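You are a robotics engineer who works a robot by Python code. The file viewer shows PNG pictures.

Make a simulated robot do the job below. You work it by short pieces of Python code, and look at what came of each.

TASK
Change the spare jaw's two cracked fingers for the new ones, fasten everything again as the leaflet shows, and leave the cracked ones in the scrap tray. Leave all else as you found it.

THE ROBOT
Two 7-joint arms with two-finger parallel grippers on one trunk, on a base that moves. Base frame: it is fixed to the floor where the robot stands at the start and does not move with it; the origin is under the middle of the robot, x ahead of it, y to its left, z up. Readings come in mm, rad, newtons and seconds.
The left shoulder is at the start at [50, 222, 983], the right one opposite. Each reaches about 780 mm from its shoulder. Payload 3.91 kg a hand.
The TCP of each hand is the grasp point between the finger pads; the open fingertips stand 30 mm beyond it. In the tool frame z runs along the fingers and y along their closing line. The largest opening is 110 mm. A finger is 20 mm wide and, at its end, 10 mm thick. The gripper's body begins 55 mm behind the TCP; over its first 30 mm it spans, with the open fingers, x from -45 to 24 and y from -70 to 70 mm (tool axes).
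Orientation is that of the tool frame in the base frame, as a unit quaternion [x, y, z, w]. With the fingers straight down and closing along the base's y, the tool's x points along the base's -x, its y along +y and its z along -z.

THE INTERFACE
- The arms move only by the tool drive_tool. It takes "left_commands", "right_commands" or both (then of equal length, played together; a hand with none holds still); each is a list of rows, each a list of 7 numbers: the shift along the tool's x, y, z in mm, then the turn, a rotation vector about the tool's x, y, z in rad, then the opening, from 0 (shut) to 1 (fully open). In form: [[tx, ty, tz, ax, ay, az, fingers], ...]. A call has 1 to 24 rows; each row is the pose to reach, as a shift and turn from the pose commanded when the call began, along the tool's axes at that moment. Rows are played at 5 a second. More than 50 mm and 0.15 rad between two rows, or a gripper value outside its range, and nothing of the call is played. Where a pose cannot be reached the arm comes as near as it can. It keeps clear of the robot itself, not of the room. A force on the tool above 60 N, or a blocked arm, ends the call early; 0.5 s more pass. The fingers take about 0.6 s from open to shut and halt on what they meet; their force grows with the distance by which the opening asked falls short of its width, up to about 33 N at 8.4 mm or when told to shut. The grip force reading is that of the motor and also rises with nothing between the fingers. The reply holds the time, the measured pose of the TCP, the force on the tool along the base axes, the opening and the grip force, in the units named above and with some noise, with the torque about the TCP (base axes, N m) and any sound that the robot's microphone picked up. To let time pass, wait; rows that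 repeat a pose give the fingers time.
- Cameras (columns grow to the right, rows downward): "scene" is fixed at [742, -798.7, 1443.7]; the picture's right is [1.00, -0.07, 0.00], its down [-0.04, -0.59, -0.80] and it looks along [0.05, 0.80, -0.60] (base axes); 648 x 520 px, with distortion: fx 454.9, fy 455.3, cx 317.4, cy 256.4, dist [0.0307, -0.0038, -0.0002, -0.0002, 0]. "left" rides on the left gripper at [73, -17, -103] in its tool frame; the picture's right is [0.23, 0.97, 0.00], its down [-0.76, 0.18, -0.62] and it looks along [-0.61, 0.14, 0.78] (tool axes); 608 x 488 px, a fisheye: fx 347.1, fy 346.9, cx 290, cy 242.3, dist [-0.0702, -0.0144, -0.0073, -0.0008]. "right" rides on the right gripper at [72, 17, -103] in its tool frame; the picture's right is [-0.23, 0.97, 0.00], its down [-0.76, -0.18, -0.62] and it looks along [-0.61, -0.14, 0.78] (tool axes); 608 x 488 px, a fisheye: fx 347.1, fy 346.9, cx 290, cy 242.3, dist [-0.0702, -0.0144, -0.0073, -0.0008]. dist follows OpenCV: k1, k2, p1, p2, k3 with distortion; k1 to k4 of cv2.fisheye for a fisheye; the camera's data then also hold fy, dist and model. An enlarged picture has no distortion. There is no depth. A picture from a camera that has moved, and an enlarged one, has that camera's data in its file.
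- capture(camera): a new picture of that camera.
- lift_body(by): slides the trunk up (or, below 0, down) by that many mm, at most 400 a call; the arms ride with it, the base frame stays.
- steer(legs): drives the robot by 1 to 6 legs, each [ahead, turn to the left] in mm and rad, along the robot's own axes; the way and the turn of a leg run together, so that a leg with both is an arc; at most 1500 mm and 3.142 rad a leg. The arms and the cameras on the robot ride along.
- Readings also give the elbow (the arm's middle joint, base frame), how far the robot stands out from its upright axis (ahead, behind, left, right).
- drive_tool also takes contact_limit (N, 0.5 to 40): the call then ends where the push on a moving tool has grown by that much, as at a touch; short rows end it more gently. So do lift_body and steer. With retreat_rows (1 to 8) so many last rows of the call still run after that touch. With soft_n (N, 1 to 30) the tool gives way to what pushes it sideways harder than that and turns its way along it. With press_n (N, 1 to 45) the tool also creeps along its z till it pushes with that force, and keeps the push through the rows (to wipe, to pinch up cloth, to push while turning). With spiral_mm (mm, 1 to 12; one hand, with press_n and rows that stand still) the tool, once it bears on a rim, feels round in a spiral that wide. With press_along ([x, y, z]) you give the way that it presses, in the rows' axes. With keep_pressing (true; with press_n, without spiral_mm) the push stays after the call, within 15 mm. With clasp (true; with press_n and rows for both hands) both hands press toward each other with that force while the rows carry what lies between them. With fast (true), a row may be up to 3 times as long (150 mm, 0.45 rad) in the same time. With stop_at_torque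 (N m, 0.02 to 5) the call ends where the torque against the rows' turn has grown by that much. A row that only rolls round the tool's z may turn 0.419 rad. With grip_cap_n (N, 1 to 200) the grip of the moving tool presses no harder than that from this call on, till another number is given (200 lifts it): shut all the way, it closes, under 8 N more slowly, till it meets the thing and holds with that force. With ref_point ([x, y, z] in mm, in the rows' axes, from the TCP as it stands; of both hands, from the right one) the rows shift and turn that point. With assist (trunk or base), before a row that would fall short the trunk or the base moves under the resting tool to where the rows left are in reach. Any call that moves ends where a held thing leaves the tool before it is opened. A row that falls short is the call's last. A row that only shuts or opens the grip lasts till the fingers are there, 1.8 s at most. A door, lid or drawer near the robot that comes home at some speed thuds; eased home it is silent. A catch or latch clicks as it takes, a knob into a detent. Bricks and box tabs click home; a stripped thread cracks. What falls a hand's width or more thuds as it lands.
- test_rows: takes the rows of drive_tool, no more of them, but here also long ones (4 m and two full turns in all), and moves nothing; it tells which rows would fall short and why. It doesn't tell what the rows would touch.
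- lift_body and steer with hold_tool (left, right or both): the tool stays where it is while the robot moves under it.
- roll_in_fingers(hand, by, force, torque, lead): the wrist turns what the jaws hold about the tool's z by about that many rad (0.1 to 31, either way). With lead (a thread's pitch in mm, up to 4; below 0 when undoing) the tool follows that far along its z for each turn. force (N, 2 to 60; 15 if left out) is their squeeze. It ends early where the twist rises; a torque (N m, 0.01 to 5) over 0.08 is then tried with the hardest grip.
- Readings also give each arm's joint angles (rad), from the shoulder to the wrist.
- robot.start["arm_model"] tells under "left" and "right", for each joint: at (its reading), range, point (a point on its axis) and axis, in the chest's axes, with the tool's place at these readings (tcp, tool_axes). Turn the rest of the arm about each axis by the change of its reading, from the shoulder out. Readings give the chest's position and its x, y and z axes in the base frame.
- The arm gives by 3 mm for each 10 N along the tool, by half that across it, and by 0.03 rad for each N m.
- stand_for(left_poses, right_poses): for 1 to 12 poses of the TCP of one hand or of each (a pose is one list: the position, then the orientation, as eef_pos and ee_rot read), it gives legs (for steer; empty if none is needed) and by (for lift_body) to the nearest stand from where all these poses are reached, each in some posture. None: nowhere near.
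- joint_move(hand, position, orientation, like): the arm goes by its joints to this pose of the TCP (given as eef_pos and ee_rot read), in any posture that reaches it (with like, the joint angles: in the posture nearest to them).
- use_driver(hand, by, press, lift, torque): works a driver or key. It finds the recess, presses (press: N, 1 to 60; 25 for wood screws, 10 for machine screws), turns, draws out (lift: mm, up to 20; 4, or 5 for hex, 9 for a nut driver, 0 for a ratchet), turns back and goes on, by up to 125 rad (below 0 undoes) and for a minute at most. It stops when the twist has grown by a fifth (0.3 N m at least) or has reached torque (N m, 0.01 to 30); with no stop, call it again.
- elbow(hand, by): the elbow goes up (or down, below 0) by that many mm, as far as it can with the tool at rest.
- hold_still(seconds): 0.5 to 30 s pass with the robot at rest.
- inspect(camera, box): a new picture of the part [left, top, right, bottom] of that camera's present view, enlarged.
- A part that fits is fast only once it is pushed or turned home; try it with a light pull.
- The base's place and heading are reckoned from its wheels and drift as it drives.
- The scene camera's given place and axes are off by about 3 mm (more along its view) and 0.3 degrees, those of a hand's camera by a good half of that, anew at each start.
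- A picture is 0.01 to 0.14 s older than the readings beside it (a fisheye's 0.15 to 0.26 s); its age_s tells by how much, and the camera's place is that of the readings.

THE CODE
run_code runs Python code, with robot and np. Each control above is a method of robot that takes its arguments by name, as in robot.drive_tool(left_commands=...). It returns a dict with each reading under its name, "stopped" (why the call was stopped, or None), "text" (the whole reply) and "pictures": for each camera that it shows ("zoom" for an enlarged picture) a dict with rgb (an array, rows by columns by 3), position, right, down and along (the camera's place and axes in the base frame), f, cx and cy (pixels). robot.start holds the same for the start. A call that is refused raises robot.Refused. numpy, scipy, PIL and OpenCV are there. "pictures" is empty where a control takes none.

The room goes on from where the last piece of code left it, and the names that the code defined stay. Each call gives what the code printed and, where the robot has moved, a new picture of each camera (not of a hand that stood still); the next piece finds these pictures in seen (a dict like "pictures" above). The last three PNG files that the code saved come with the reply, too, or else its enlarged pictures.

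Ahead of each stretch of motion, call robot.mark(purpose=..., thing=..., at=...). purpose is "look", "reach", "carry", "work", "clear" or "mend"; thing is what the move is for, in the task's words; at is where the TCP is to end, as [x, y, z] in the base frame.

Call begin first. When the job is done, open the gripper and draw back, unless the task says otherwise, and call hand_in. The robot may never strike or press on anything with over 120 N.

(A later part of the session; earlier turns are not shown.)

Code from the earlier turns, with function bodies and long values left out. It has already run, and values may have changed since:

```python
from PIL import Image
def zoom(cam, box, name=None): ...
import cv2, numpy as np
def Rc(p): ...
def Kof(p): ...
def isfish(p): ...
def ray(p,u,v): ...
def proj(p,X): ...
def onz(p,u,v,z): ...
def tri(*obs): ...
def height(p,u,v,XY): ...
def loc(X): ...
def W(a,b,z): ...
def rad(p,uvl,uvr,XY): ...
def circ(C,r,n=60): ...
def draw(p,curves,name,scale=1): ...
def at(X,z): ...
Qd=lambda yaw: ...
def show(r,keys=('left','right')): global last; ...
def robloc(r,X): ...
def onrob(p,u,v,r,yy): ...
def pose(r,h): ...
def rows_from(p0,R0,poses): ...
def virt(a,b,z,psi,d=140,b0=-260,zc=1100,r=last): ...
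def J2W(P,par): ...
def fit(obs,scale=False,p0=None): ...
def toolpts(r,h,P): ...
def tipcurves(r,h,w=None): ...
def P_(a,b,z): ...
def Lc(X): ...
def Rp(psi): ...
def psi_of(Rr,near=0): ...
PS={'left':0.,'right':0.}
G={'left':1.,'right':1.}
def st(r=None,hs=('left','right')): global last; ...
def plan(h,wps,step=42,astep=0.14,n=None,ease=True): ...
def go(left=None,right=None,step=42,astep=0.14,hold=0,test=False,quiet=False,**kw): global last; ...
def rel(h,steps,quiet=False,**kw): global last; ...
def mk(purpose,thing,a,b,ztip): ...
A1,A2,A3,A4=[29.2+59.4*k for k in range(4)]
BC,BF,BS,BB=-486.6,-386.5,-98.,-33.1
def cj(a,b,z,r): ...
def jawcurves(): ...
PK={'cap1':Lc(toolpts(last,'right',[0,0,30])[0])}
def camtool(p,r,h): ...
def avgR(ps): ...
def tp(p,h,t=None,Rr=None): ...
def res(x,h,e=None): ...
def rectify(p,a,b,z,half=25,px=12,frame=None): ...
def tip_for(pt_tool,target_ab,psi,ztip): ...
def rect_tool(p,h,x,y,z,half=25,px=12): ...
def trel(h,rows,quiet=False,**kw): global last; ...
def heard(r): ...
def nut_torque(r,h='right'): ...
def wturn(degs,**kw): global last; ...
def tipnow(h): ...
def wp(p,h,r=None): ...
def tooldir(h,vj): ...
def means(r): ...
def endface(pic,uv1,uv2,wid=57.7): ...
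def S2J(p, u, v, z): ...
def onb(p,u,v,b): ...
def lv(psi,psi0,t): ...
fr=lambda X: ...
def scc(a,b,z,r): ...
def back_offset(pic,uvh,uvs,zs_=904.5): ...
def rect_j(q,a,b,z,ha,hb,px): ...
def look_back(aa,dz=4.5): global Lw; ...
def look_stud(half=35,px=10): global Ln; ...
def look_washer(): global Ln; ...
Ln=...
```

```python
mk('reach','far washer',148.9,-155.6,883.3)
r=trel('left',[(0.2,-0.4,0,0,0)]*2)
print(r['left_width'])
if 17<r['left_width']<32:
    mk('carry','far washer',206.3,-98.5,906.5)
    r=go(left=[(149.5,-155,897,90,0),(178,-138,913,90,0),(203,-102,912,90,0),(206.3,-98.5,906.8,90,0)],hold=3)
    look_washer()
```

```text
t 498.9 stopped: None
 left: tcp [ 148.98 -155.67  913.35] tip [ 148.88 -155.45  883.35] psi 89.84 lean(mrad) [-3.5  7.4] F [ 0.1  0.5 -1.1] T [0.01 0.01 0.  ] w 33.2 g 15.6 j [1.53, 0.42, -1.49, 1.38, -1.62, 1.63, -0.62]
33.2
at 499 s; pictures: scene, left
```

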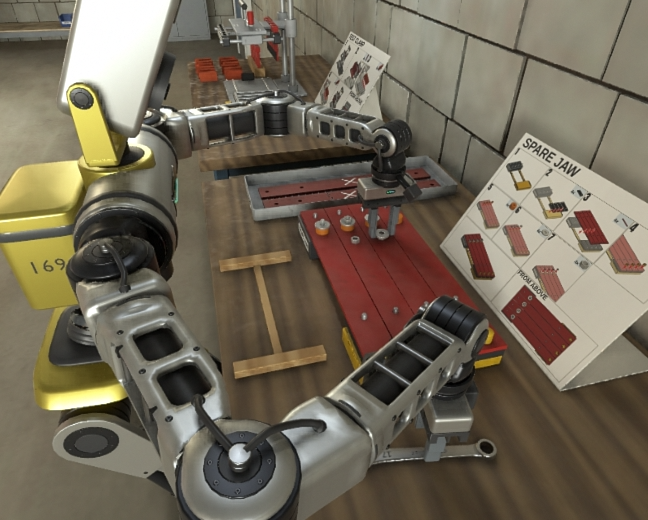

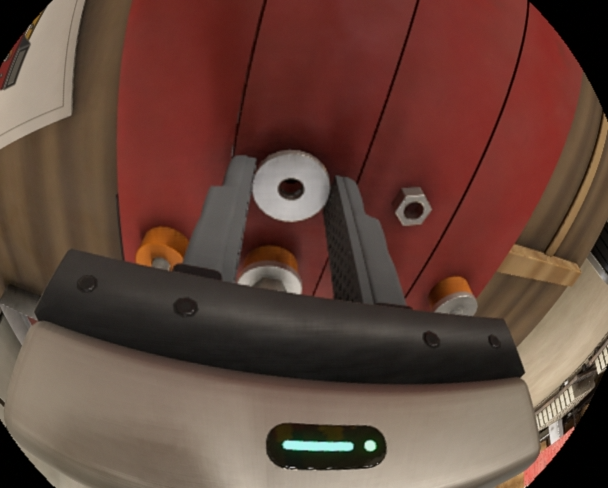

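```python
mk('carry','far washer',206.3,-98.5,906.5)
r=go(left=[(149.5,-155,897,90,0),(178,-138,913,90,0),(203,-102,912,90,0),(206.3,-98.5,906.8,90,0)],hold=3)
look_washer()
```

```text
t 500.6 stopped: None
 left: tcp [204.71 -97.17 936.35] tip [204.7  -97.34 906.35] psi 89.84 lean(mrad) [-0.5 -5.6] F [-0.6  0.1  0.4] T [ 0.02 -0.01  0.02] w 33.2 g 15.3 j [1.57, 0.42, -1.48, 1.09, -1.61, 1.65, -0.9]
31.85132956870939
at 501 s; pictures: scene, left, a.png
```

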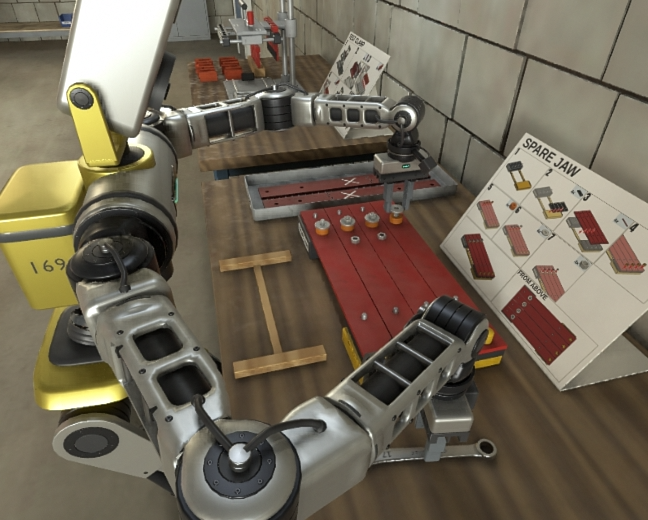

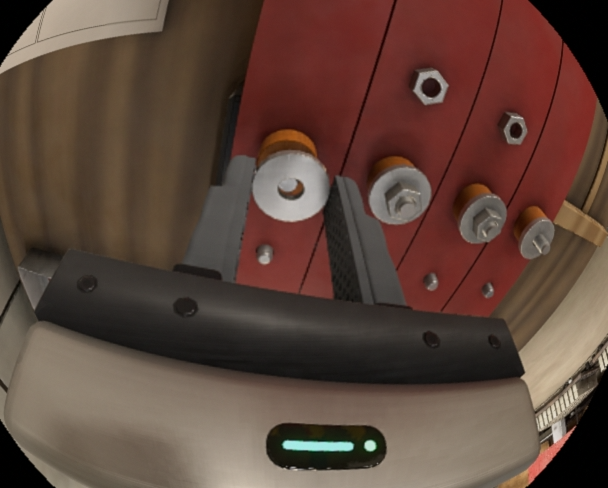

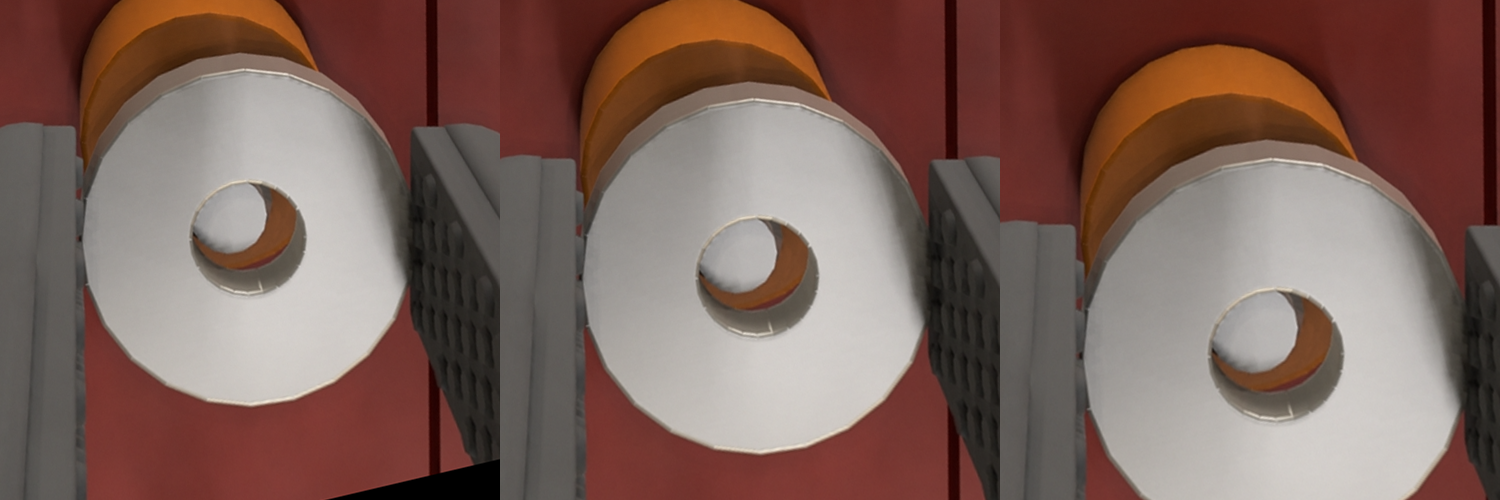

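```python
mk('carry','far washer',206.3,-98.3,888.4)
z0=tipnow('left')[2]; D=z0-888.2
r=trel('left',[(-0.7,-1.1,0.5,0,0),(-0.7,-1.1,3,0,0),(-0.7,-1.1,6,0,0),(-0.7,-1.1,10,0,0),(-0.7,-1.1,14,0,0),(-0.7,-1.1,D-1.5,0,0),(-0.7,-1.1,D,0,0)],contact_limit=6)
look_washer()
```

```text
t 502.2 stopped: None
 left: tcp [207.43 -97.89 919.85] tip [207.41 -98.06 889.85] psi 89.84 lean(mrad) [-0.5 -5.6] F [ 0.1 -0.9  3.4] T [-0.    0.04 -0.02] w 33.2 g 15.3 j [1.55, 0.42, -1.48, 1.07, -1.62, 1.62, -0.91]
15.351329568709389
at 502 s; pictures: scene, left, a.png
```

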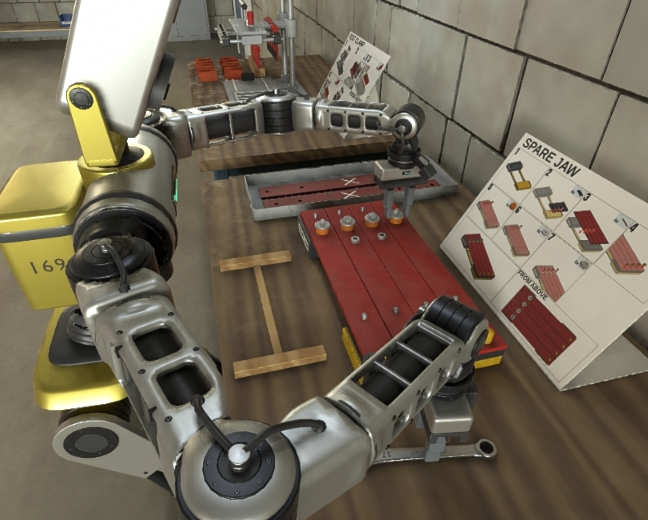

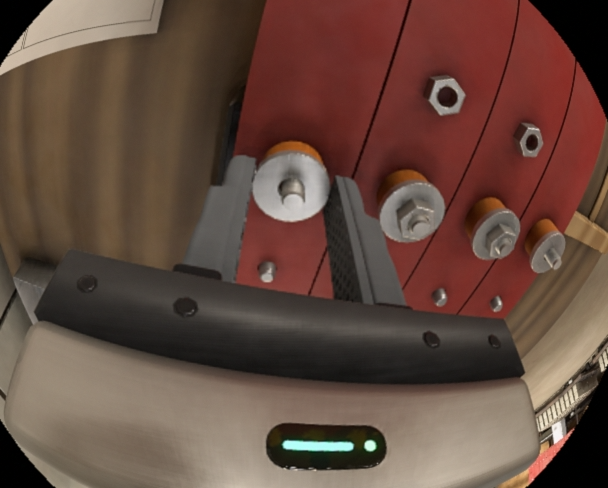

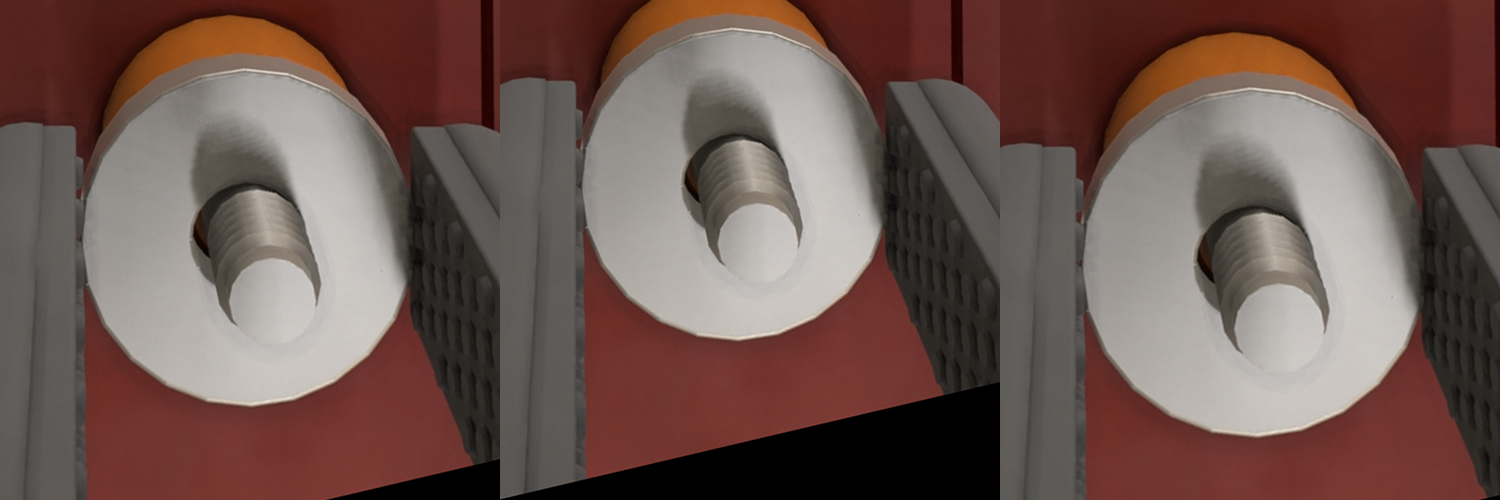

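```python
p1=zoom("left",[405,55,485,135]); p2=zoom("left",[490,100,570,180])
t=tipnow('left'); zz=30+t[2]-883.7
i1,f1=rect_tool(p1,'left',59.4,58.4,zz,half=20,px=12); i2,f2=rect_tool(p2,'left',58.7,120,zz,half=20,px=12)
Image.fromarray(np.hstack([i1,i2])).save('a.png'); print(t,zz)
```

```text
[207.409 -98.058 889.851] 36.15132956870934
at 502 s; pictures: a.png
```

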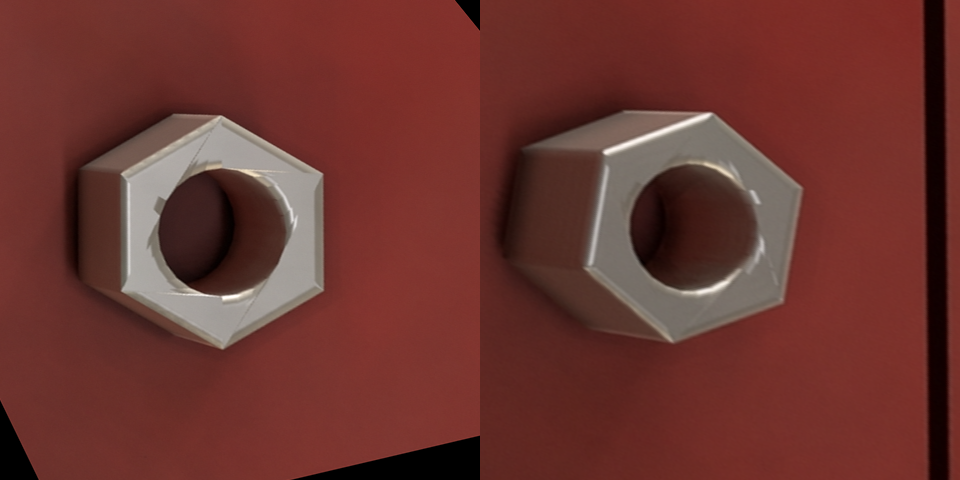

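```python
mk('clear','far washer',207,-99,912)
r=rel('left',[(0,0,0,43),(0,0,0,44)],quiet=True)
mk('reach','far nut',149.8,-157.9,877)
r=go(left=[(207,-98.3,912,90,44),(180,-135,915,90,36),(151,-157,897,90,30),(149.8,-157.9,886,90,30)],hold=2)
def look_nut(ztop=883.7,half=25,px=12):
    global Ln
    Ln=zoom("left",[225,100,365,240]); zz=30+tipnow('left')[2]-ztop
    im,f_=rect_tool(Ln,'left',0,0,zz,half=half,px=px); Image.fromarray(im).save('a.png'); print(zz)
look_nut()
```

```text
t 504.7 stopped: None
 left: tcp [ 150.56 -158.62  913.25] tip [ 150.45 -158.4   883.25] psi 90.25 lean(mrad) [-3.6  7.4] F [-0.2  1.   0.1] T [-0.02 -0.01  0.02] w 30.0 g 0.0 j [1.52, 0.41, -1.49, 1.36, -1.62, 1.63, -0.61]
29.551869651216975
at 505 s; pictures: scene, left, a.png
```

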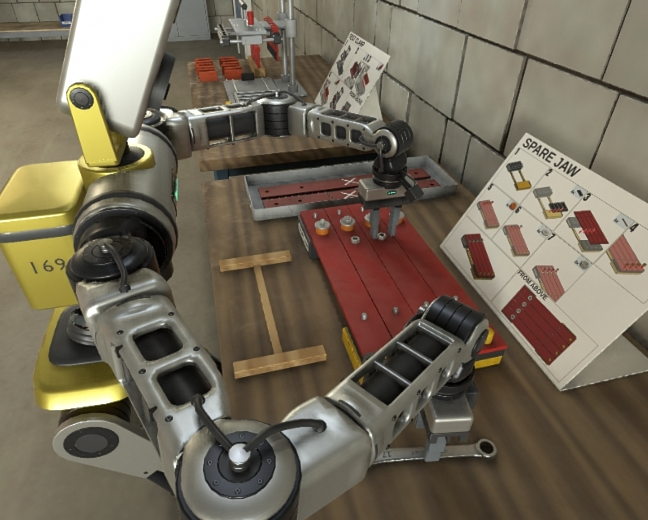

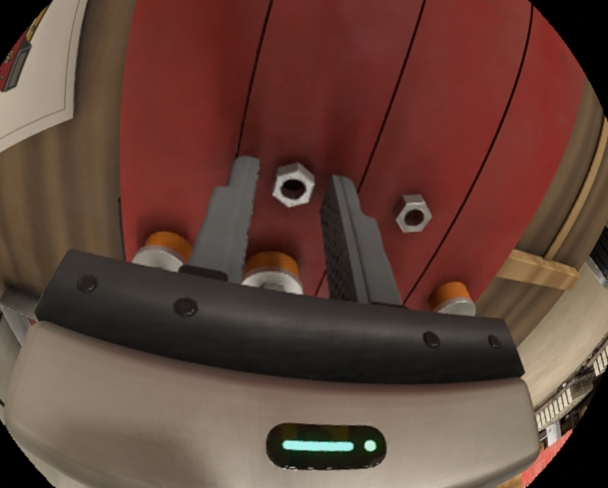

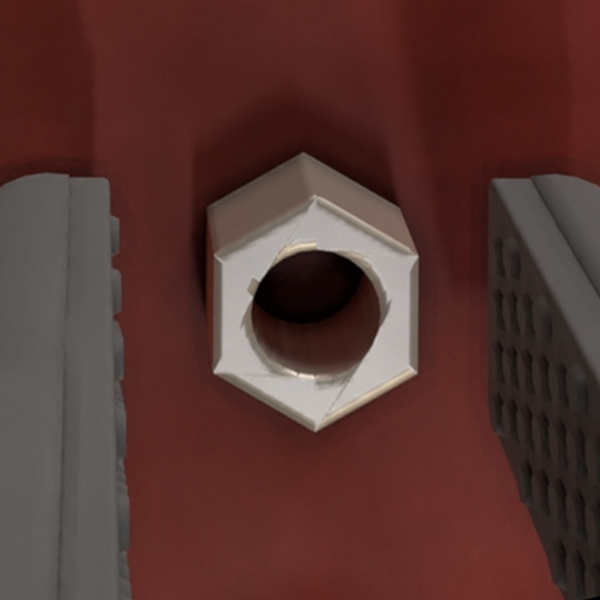

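```python
mk('reach','far nut',149.3,-157.3,877)
r=trel('left',[(-1.1,1.1,3,0,28),(-1.1,1.1,6.0,0,25),(-1.1,1.1,6.0,0,0),(-1.1,1.1,6.0,0,0)],grip_cap_n=20)
if 13<r['left_width']<18.5:
    Lg=zoom("left",[245,120,345,220]); im,f_=rect_tool(Lg,'left',0,0,23.5,half=20,px=12); Image.fromarray(im).save('b.png')
    mk('carry','far nut',206.5,-98.3,908)
    r=go(left=[(150,-157,893,90,0),(178,-138,914,90,0),(203,-102,914,90,0),(206.5,-98.3,909.5,90,0)],hold=3)
    Ln=zoom("left",[225,100,365,240]); zz=30+tipnow('left')[2]-904.8
    ims=[rect_tool(Ln,'left',0,0,z,half=20,px=12)[0] for z in (23.5,zz,30+tipnow('left')[2]-893.5)]
    Image.fromarray(np.hstack(ims)).save('a.png'); print(zz)
```

```text
t 506.3 stopped: None
 left: tcp [ 147.92 -158.02  908.55] tip [ 148.02 -157.94  878.55] psi 90.18 lean(mrad) [3.1 2.6] F [ 0.6 -0.   0.6] T [-0.06 -0.03 -0.01] w 16.6 g 19.7 j [1.52, 0.42, -1.49, 1.38, -1.63, 1.62, -0.61]
t 507.8 stopped: None
 left: tcp [207.23 -96.22 939.05] tip [207.2  -96.18 909.05] psi 90.18 lean(mrad) [-1.3  1.5] F [-0.5  0.3  0. ] T [ 0.02 -0.01 -0.01] w 16.6 g 20.2 j [1.58, 0.41, -1.48, 1.06, -1.61, 1.66, -0.91]
34.25091022169306
at 508 s; pictures: scene, left, b.png, a.png
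```

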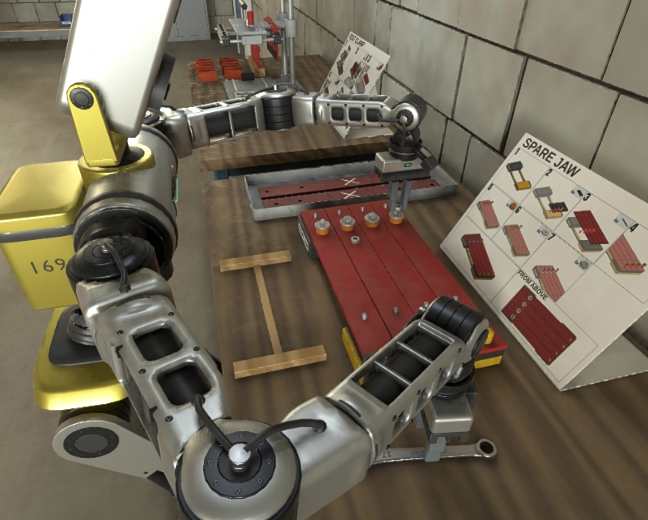

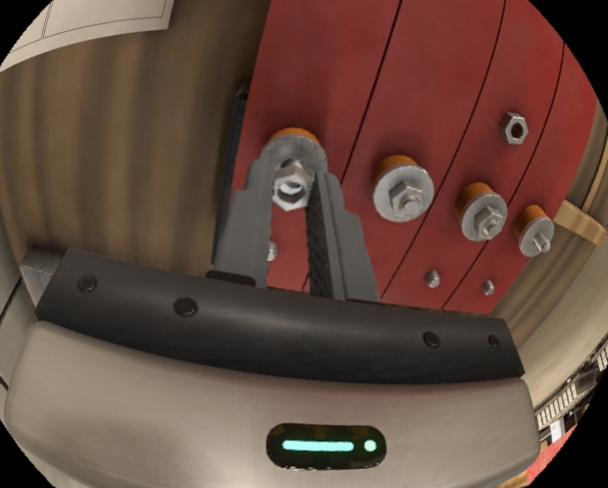

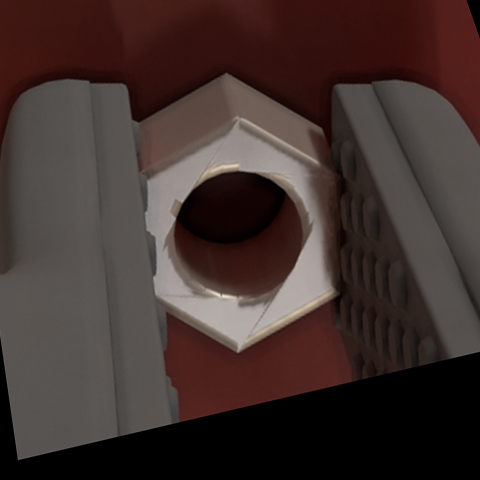

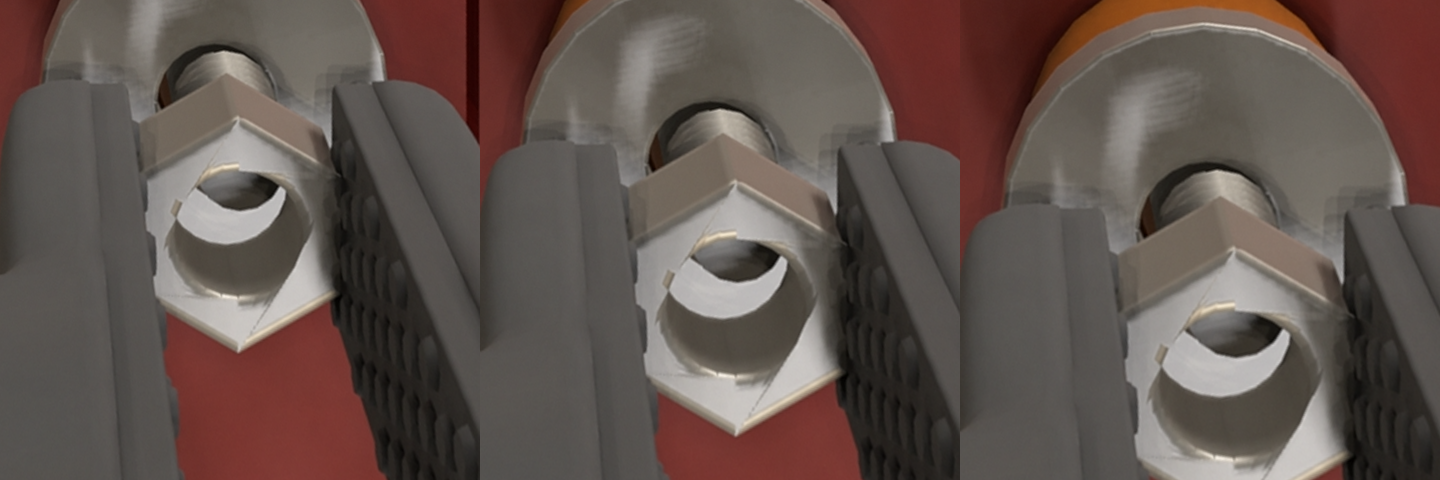

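```python
mk('carry','far nut',206.3,-97,901)
r=trel('left',[(0.6,1.5,0.3,0,0),(0.6,1.5,1.5,0,0),(0.6,1.5,3,0,0),(0.6,1.5,4.5,0,0),(0.6,1.5,6,0,0),(0.6,1.5,7.2,0,0),(0.6,1.5,8.4,0,0),(0.6,1.5,9.4,0,0)],contact_limit=4)
def look_held(half=20,px=12):
    global Ln
    Ln=zoom("left",[225,100,365,240]); zz=30+tipnow('left')[2]-904.8
    ims=[rect_tool(Ln,'left',0,0,z,half=half,px=px)[0] for z in (24,zz,30+tipnow('left')[2]-893.5)]
    Image.fromarray(np.hstack(ims)).save('a.png'); print(zz)
look_held(); zoom('scene',[370,185,424,235],'b.png');
```

```text
t 510.1 stopped: stopped in row 8 (left hand): the force on the tool changed by as much as was asked; the commanded pose now lies on the row's line, as far along as the tool got
 left: tcp [205.99 -97.41 932.05] tip [205.95 -97.37 902.05] psi 90.18 lean(mrad) [-1.3  1.5] F [ 1.6 -0.3  0.1] T [-0.02  0.01  0.  ] w 16.6 g 19.9 j [1.57, 0.41, -1.48, 1.08, -1.62, 1.65, -0.9]
27.25091022169306
at 510 s; pictures: scene, left, a.png, b.png
```

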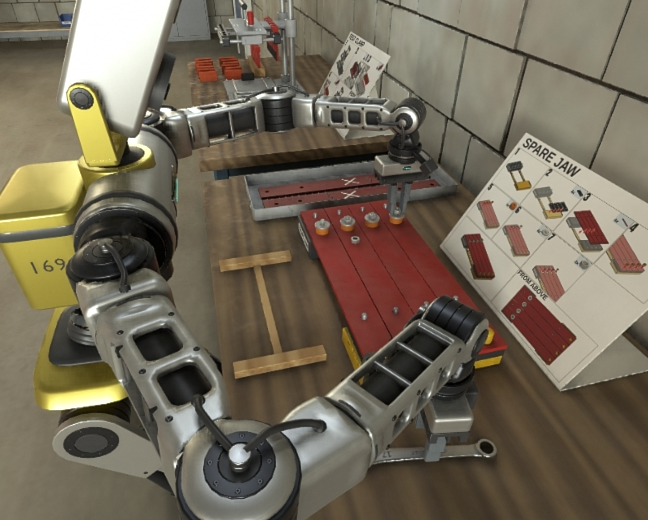

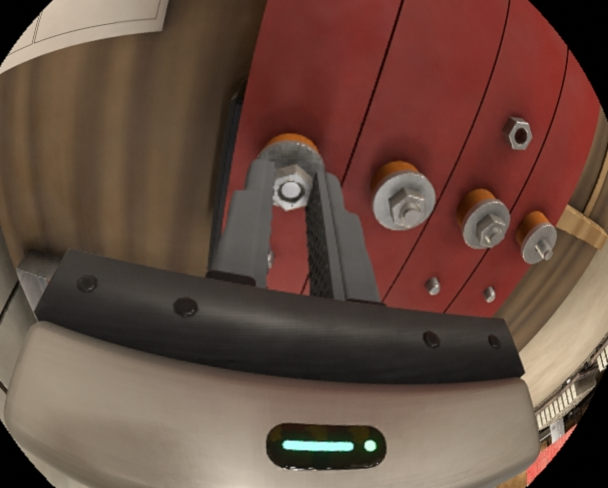

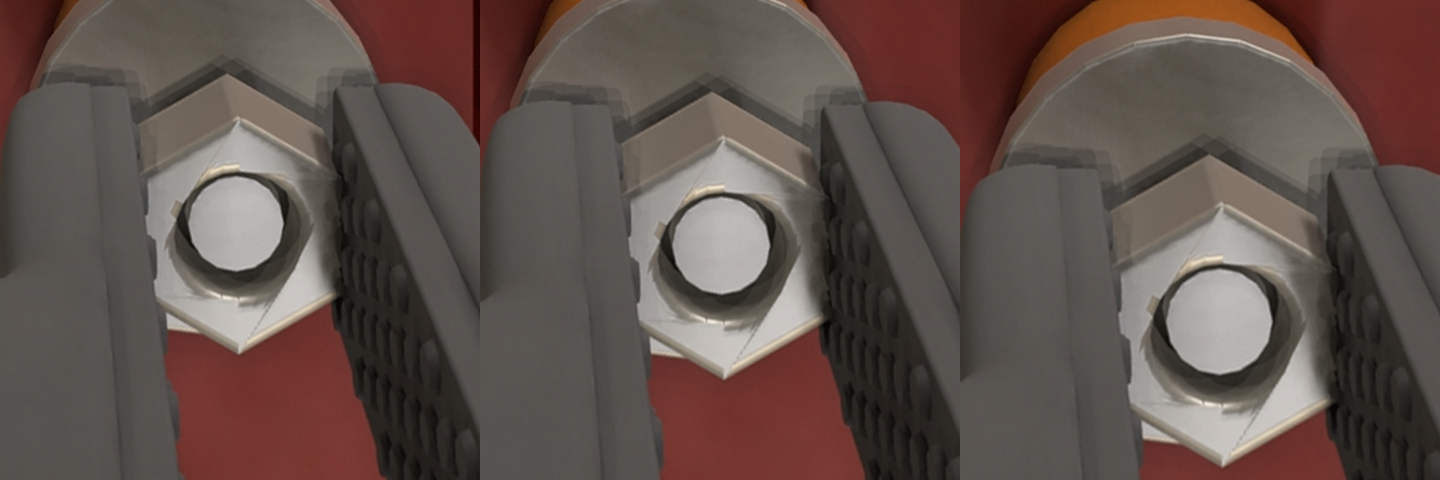

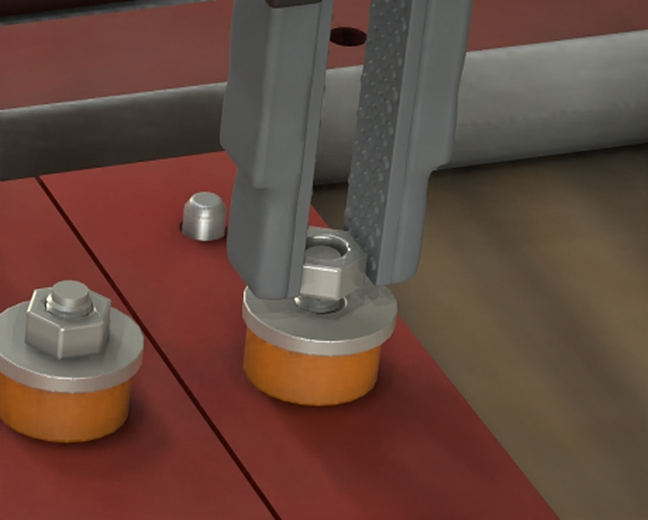

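```python
mk('work','far nut',206,-97.4,896)
r=robot.roll_in_fingers(hand='left',by=6.3,force=15,lead=1.5)
print(r['text'][:700]); st(r,['left']); G['left']=r['left_width']/110
look_held(); zoom('scene',[370,185,424,235],'b.png');
```

```text
time: 535.0
left_eef_pos: [985.2, 99.9, 932.0]
left_ee_rot: [0.764, -0.645, -0.002, 0.004]
left_force: [0.1, -0.7, 0.4]
left_mean force: [0.02, 0.03, -0.08]
left_ft_torque: [-0.02, -0.03, 0.02]
left_width: 26.6
left_gripper_force: 0.0
left_joint angles: [1.553, 0.407, -1.457, 1.065, -1.632, 1.663, -0.932]
left_elbow: [723.6, 215.0, 1098.0]
right_eef_pos: [923.1, -441.5, 884.2]
right_ee_rot: [-0.002, 1.0, -0.001, 0.0]
right_force: [0.6, 0.4, 0.3]
right_mean force: [0.04, 0.23, 0.38]
right_ft_torque: [-0.05, 0.0, 0.01]
right_width: 39.2
right_gripper_force: 0.1
right_joint angles: [1.574, 1.257, -1.672, 1.843, -1.597, 1.478, -2.377]
right_elbow: [703.6, -627.9, 1102.6]
trunk travel left (down,
t 535.0 stopped: None
 left: tcp [205.55 -98.14 930.45] tip [205.28 -98.2  900.45] psi 88.87 lean(mrad) [-8.7 -1.9] F [-0.  -0.7  0.4] T [-0.03 -0.03  0.02] w 26.6 g 0.0 j [1.55, 0.41, -1.46, 1.06, -1.63, 1.66, -0.93]
25.652050468785887
at 535 s; pictures: scene, left, a.png, b.png
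```

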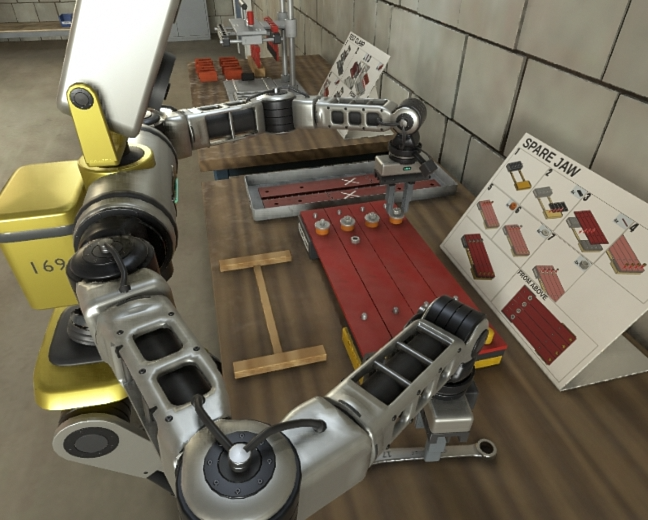

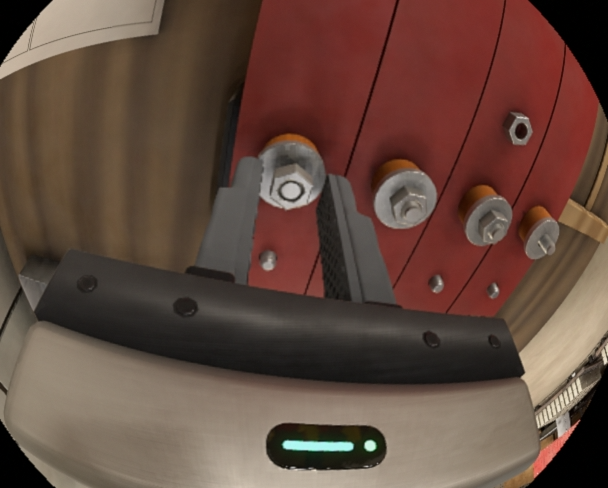

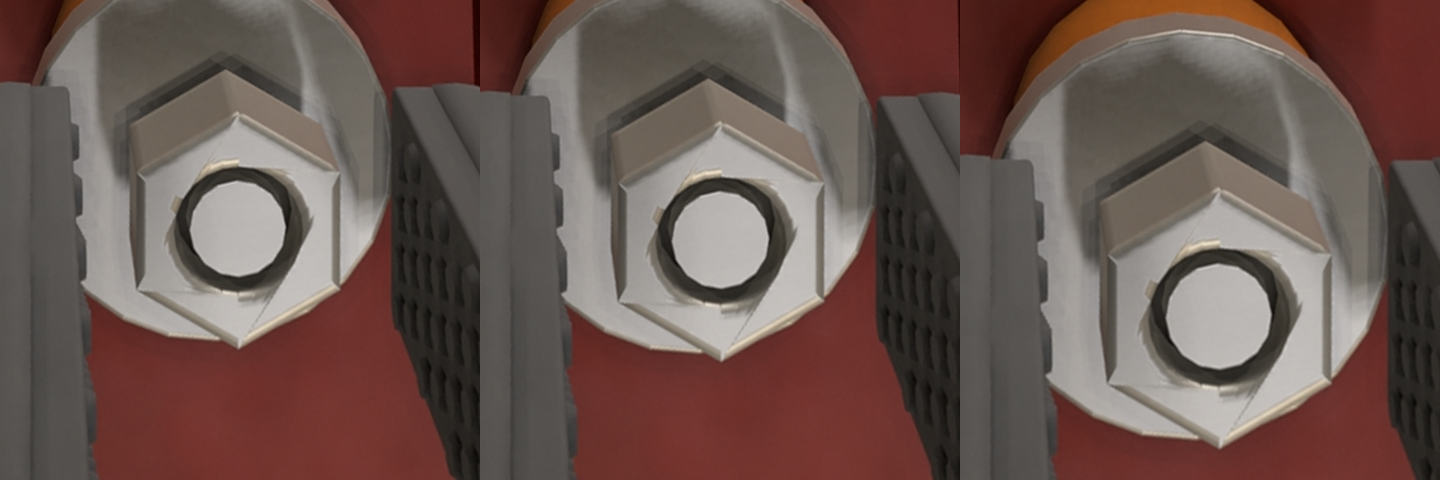

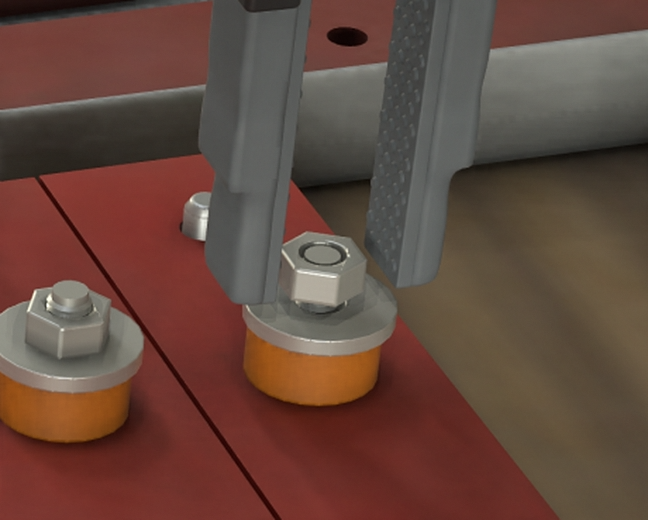

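```python
mk('work','far nut',206,-98,895.5)
r=robot.roll_in_fingers(hand='left',by=25,force=15,lead=1.5)
print([l for l in r['text'].split('\n') if not l.startswith(('left_','right_'))]); st(r,['left']); G['left']=r['left_width']/110
look_held(); zoom('scene',[370,185,424,235],'b.png');
```

```text
['time: 611.3', 'trunk travel left (down, up): [-344.0, 138.0]', 'robot x, y, heading: [453.8, -163.2, 0.184]', 'stands out: [672.0, 293.0, 388.0, 562.0]', 'chest position: [455.2, -162.8, 1101.4]', 'chest axes: [[0.9835, 0.181, 0.0], [-0.181, 0.9835, 0.0], [0.0, 0.0, 1.0]]', 'fingers rolled: 19.356', 'strokes: 10', 'stopped: it turns too hard, or the strokes slip, at about 0.31 N m']
t 611.3 stopped: it turns too hard, or the strokes slip, at about 0.31 N m
 left: tcp [207.87 -97.67 926.05] tip [207.56 -97.76 896.05] psi 180.24 lean(mrad) [-10.3  -3.1] F [-0.2 -0.5  0.3] T [-0.03  0.03  0.01] w 27.3 g 0.1 j [1.52, 0.4, -1.41, 1.06, -1.67, 1.68, 0.66]
21.25259142903326
at 611 s; pictures: scene, left, a.png, b.png
```

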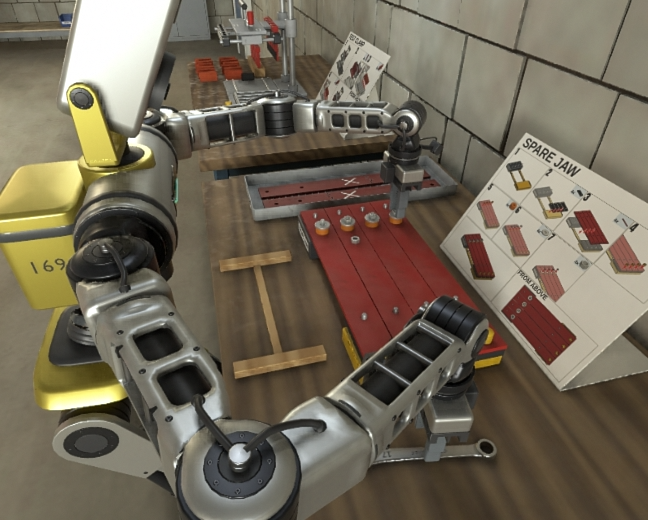

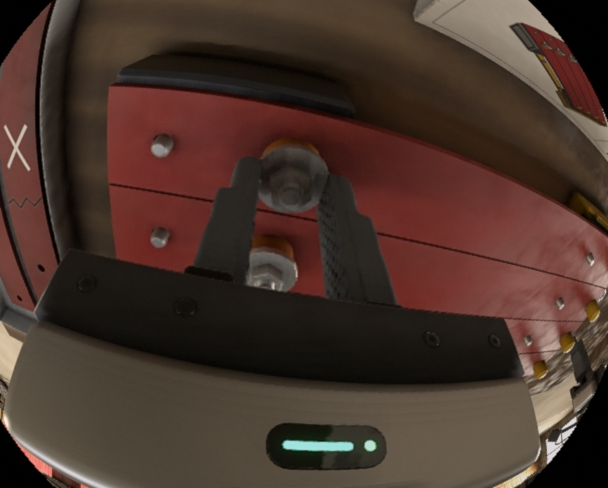

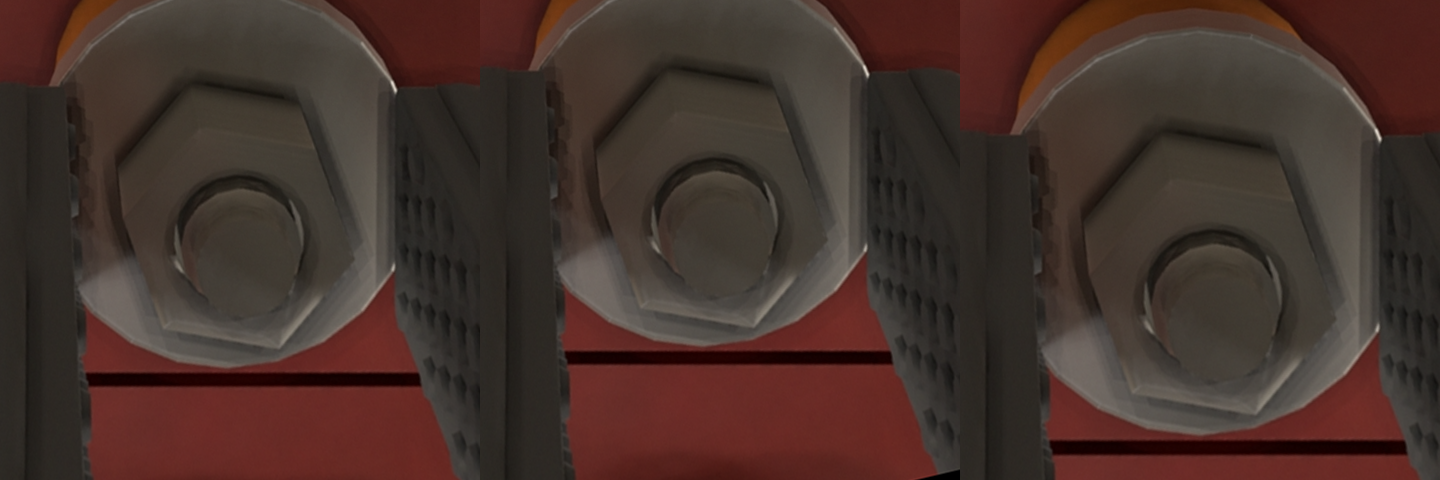

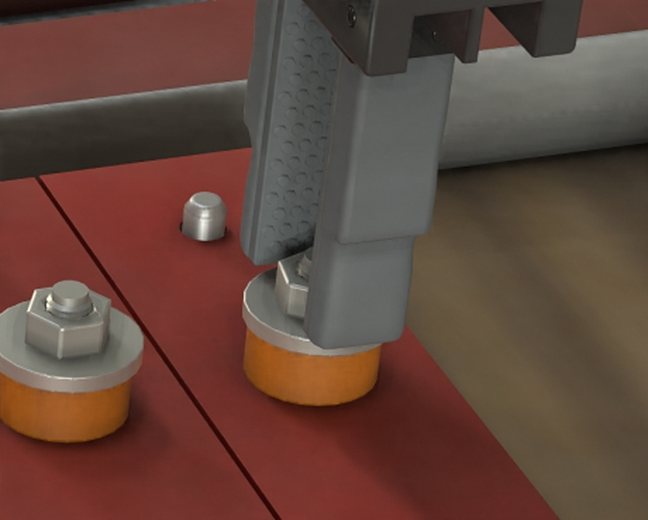

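```python
mk('reach','near nut',88.3,-157.2,877)
r=go(left=[(207,-98,912,180,28),(165,-128,918,165,30),(98,-155,903,143,30),(88.3,-157.2,886,140,30)],hold=2)
look_nut(); zoom('scene',[370,185,424,235],'b.png');
```

```text
t 613.2 stopped: None
 left: tcp [  86.21 -156.55  915.35] tip [  86.21 -156.55  885.35] psi 139.78 lean(mrad) [0. 0.] F [-0.   0.4 -1. ] T [ 0.01 -0.    0.01] w 29.2 g 0.0 j [1.46, 0.53, -1.42, 1.7, -1.65, 1.68, 0.46]
31.65085015790521
at 613 s; pictures: scene, left, a.png, b.png
```

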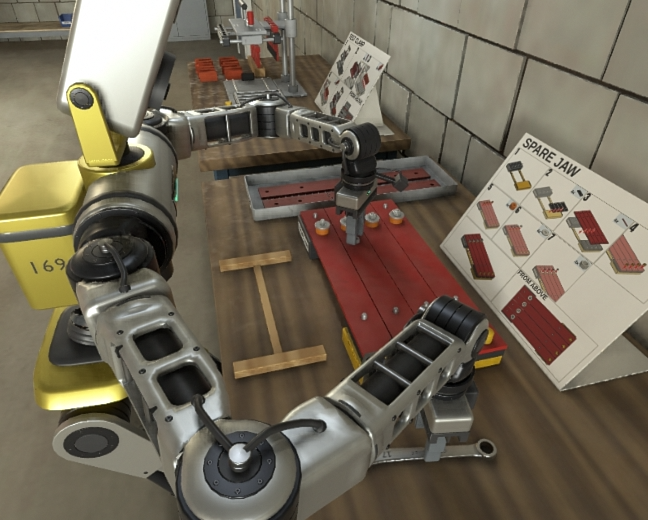

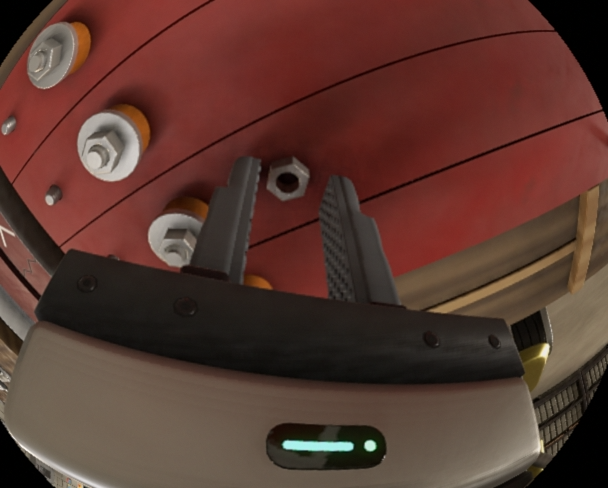

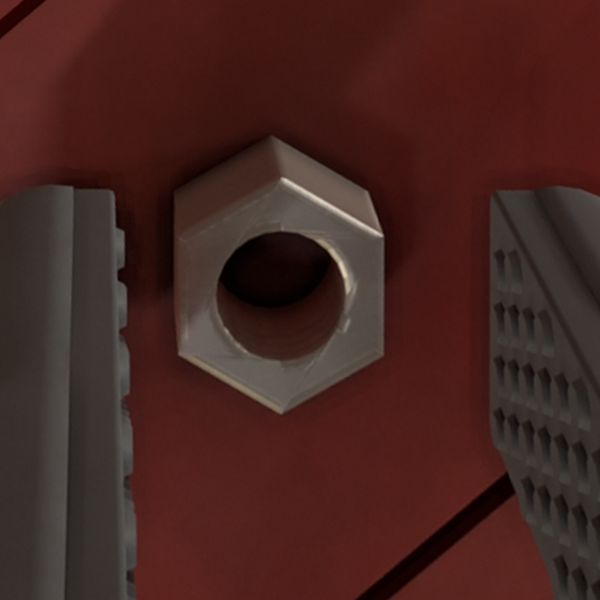

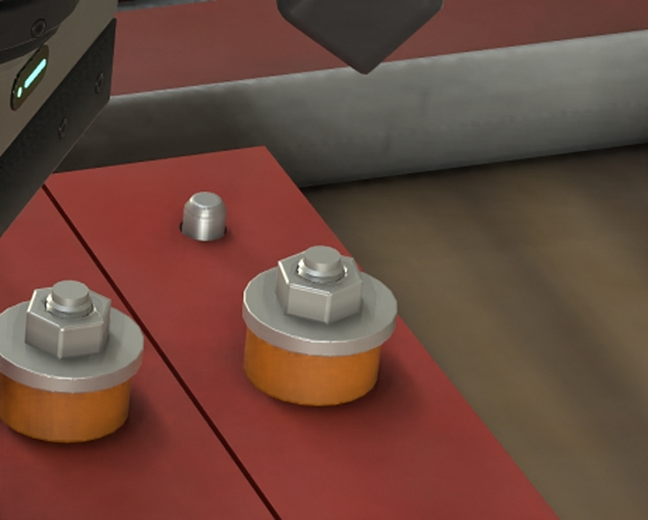

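```python
mk('reach','near nut',87.5,-157,877.7)
r=trel('left',[(0.3,-1.4,4,0,28),(0.3,-1.4,7.7,0,25),(0.3,-1.4,7.7,0,0),(0.3,-1.4,7.7,0,0)],grip_cap_n=20)
if 13<r['left_width']<18.5:
    Lg=zoom("left",[245,120,345,220]); im,f_=rect_tool(Lg,'left',0,0,24,half=20,px=12); Image.fromarray(im).save('b.png')
    mk('carry','near nut',28.8,-98.4,909)
    r=go(left=[(87,-157,893,140,0),(58,-138,914,130,0),(32,-102,914,121,0),(28.8,-98.4,909.5,120,0)],hold=3)
    look_held()
```

```text
t 614.8 stopped: None
 left: tcp [  88.05 -156.49  909.05] tip [  88.05 -156.49  879.05] psi 139.78 lean(mrad) [0. 0.] F [-0.6  0.5  0.2] T [ 0.01 -0.01  0.03] w 16.4 g 19.7 j [1.45, 0.53, -1.42, 1.69, -1.66, 1.67, 0.45]
t 616.3 stopped: None
 left: tcp [ 26.86 -98.82 938.85] tip [ 26.85 -98.74 908.85] psi 120.19 lean(mrad) [-0.5  2.8] F [ 0.6 -0.8  0. ] T [ 0.03 -0.02  0.  ] w 16.4 g 19.6 j [1.48, 0.79, -1.36, 2.01, -1.57, 1.73, 0.17]
34.05097011867815
at 616 s; pictures: scene, left, b.png, a.png
```

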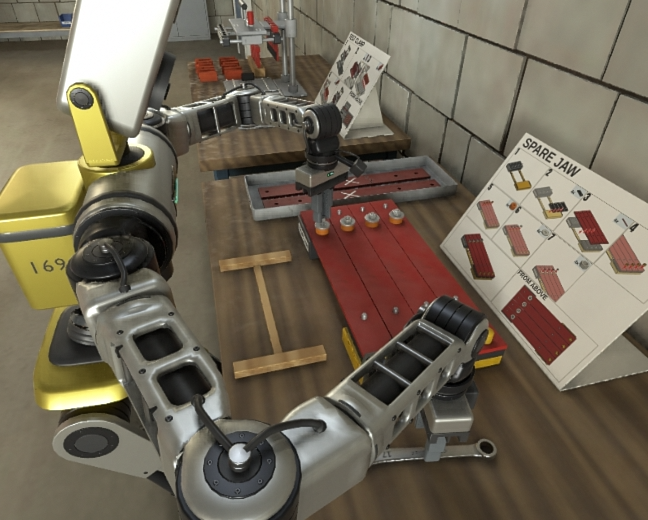

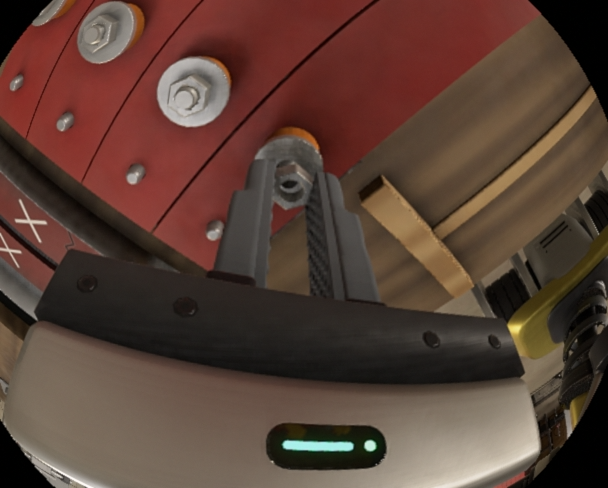

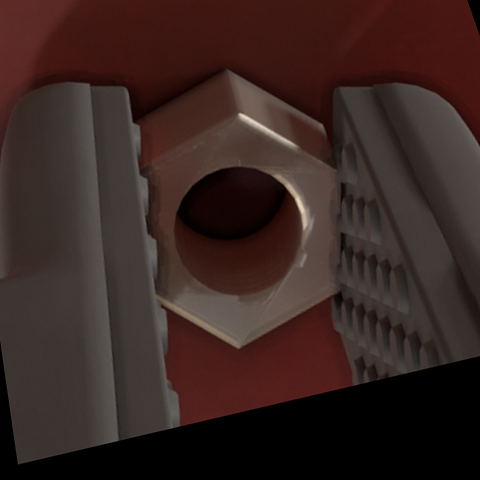

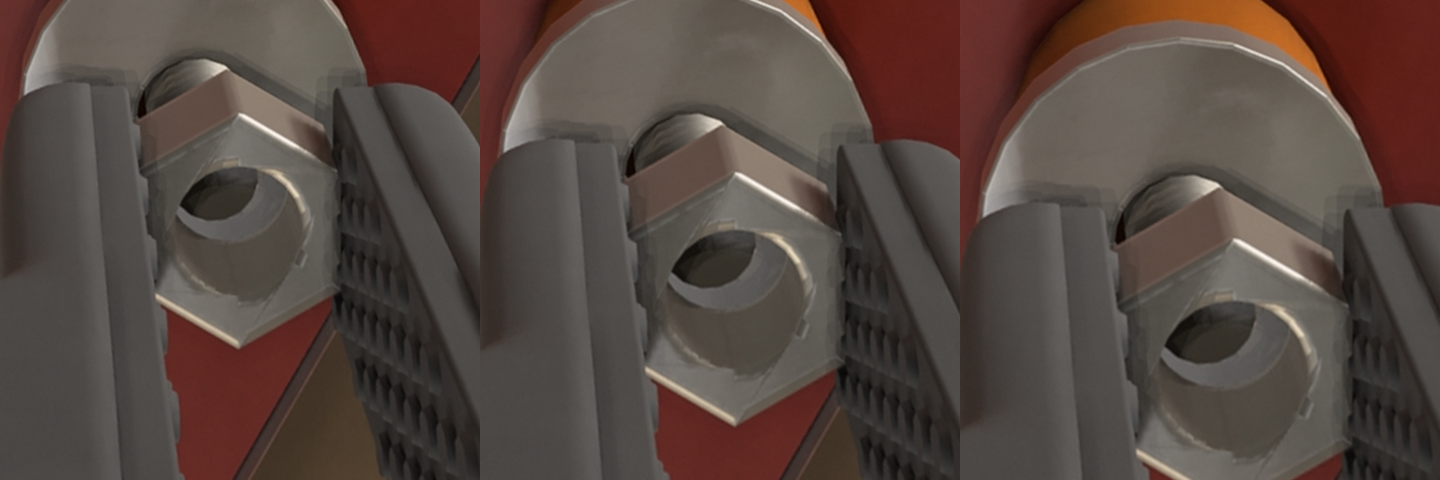

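```python
mk('carry','near nut',28,-98.2,901.5)
r=trel('left',[(-0.4,-0.9,z,0,0) for z in (0.3,1.5,3,4.5,6,7.2,8.4,9.4)],contact_limit=4)
look_held(); zoom('scene',[296,195,350,245],'b.png');
```

```text
t 617.8 stopped: stopped in row 5 (left hand): the force on the tool changed by as much as was asked; the commanded pose now lies on the row's line, as far along as the tool got
 left: tcp [ 28.1  -98.75 937.95] tip [ 28.01 -98.77 907.95] psi 120.08 lean(mrad) [-2.8 -0.5] F [-0.7 -1.8 -0.3] T [-0.07  0.03  0.  ] w 16.4 g 19.7 j [1.47, 0.79, -1.36, 2.0, -1.57, 1.73, 0.16]
33.15097001910601
at 618 s; pictures: scene, a.png, b.png
```

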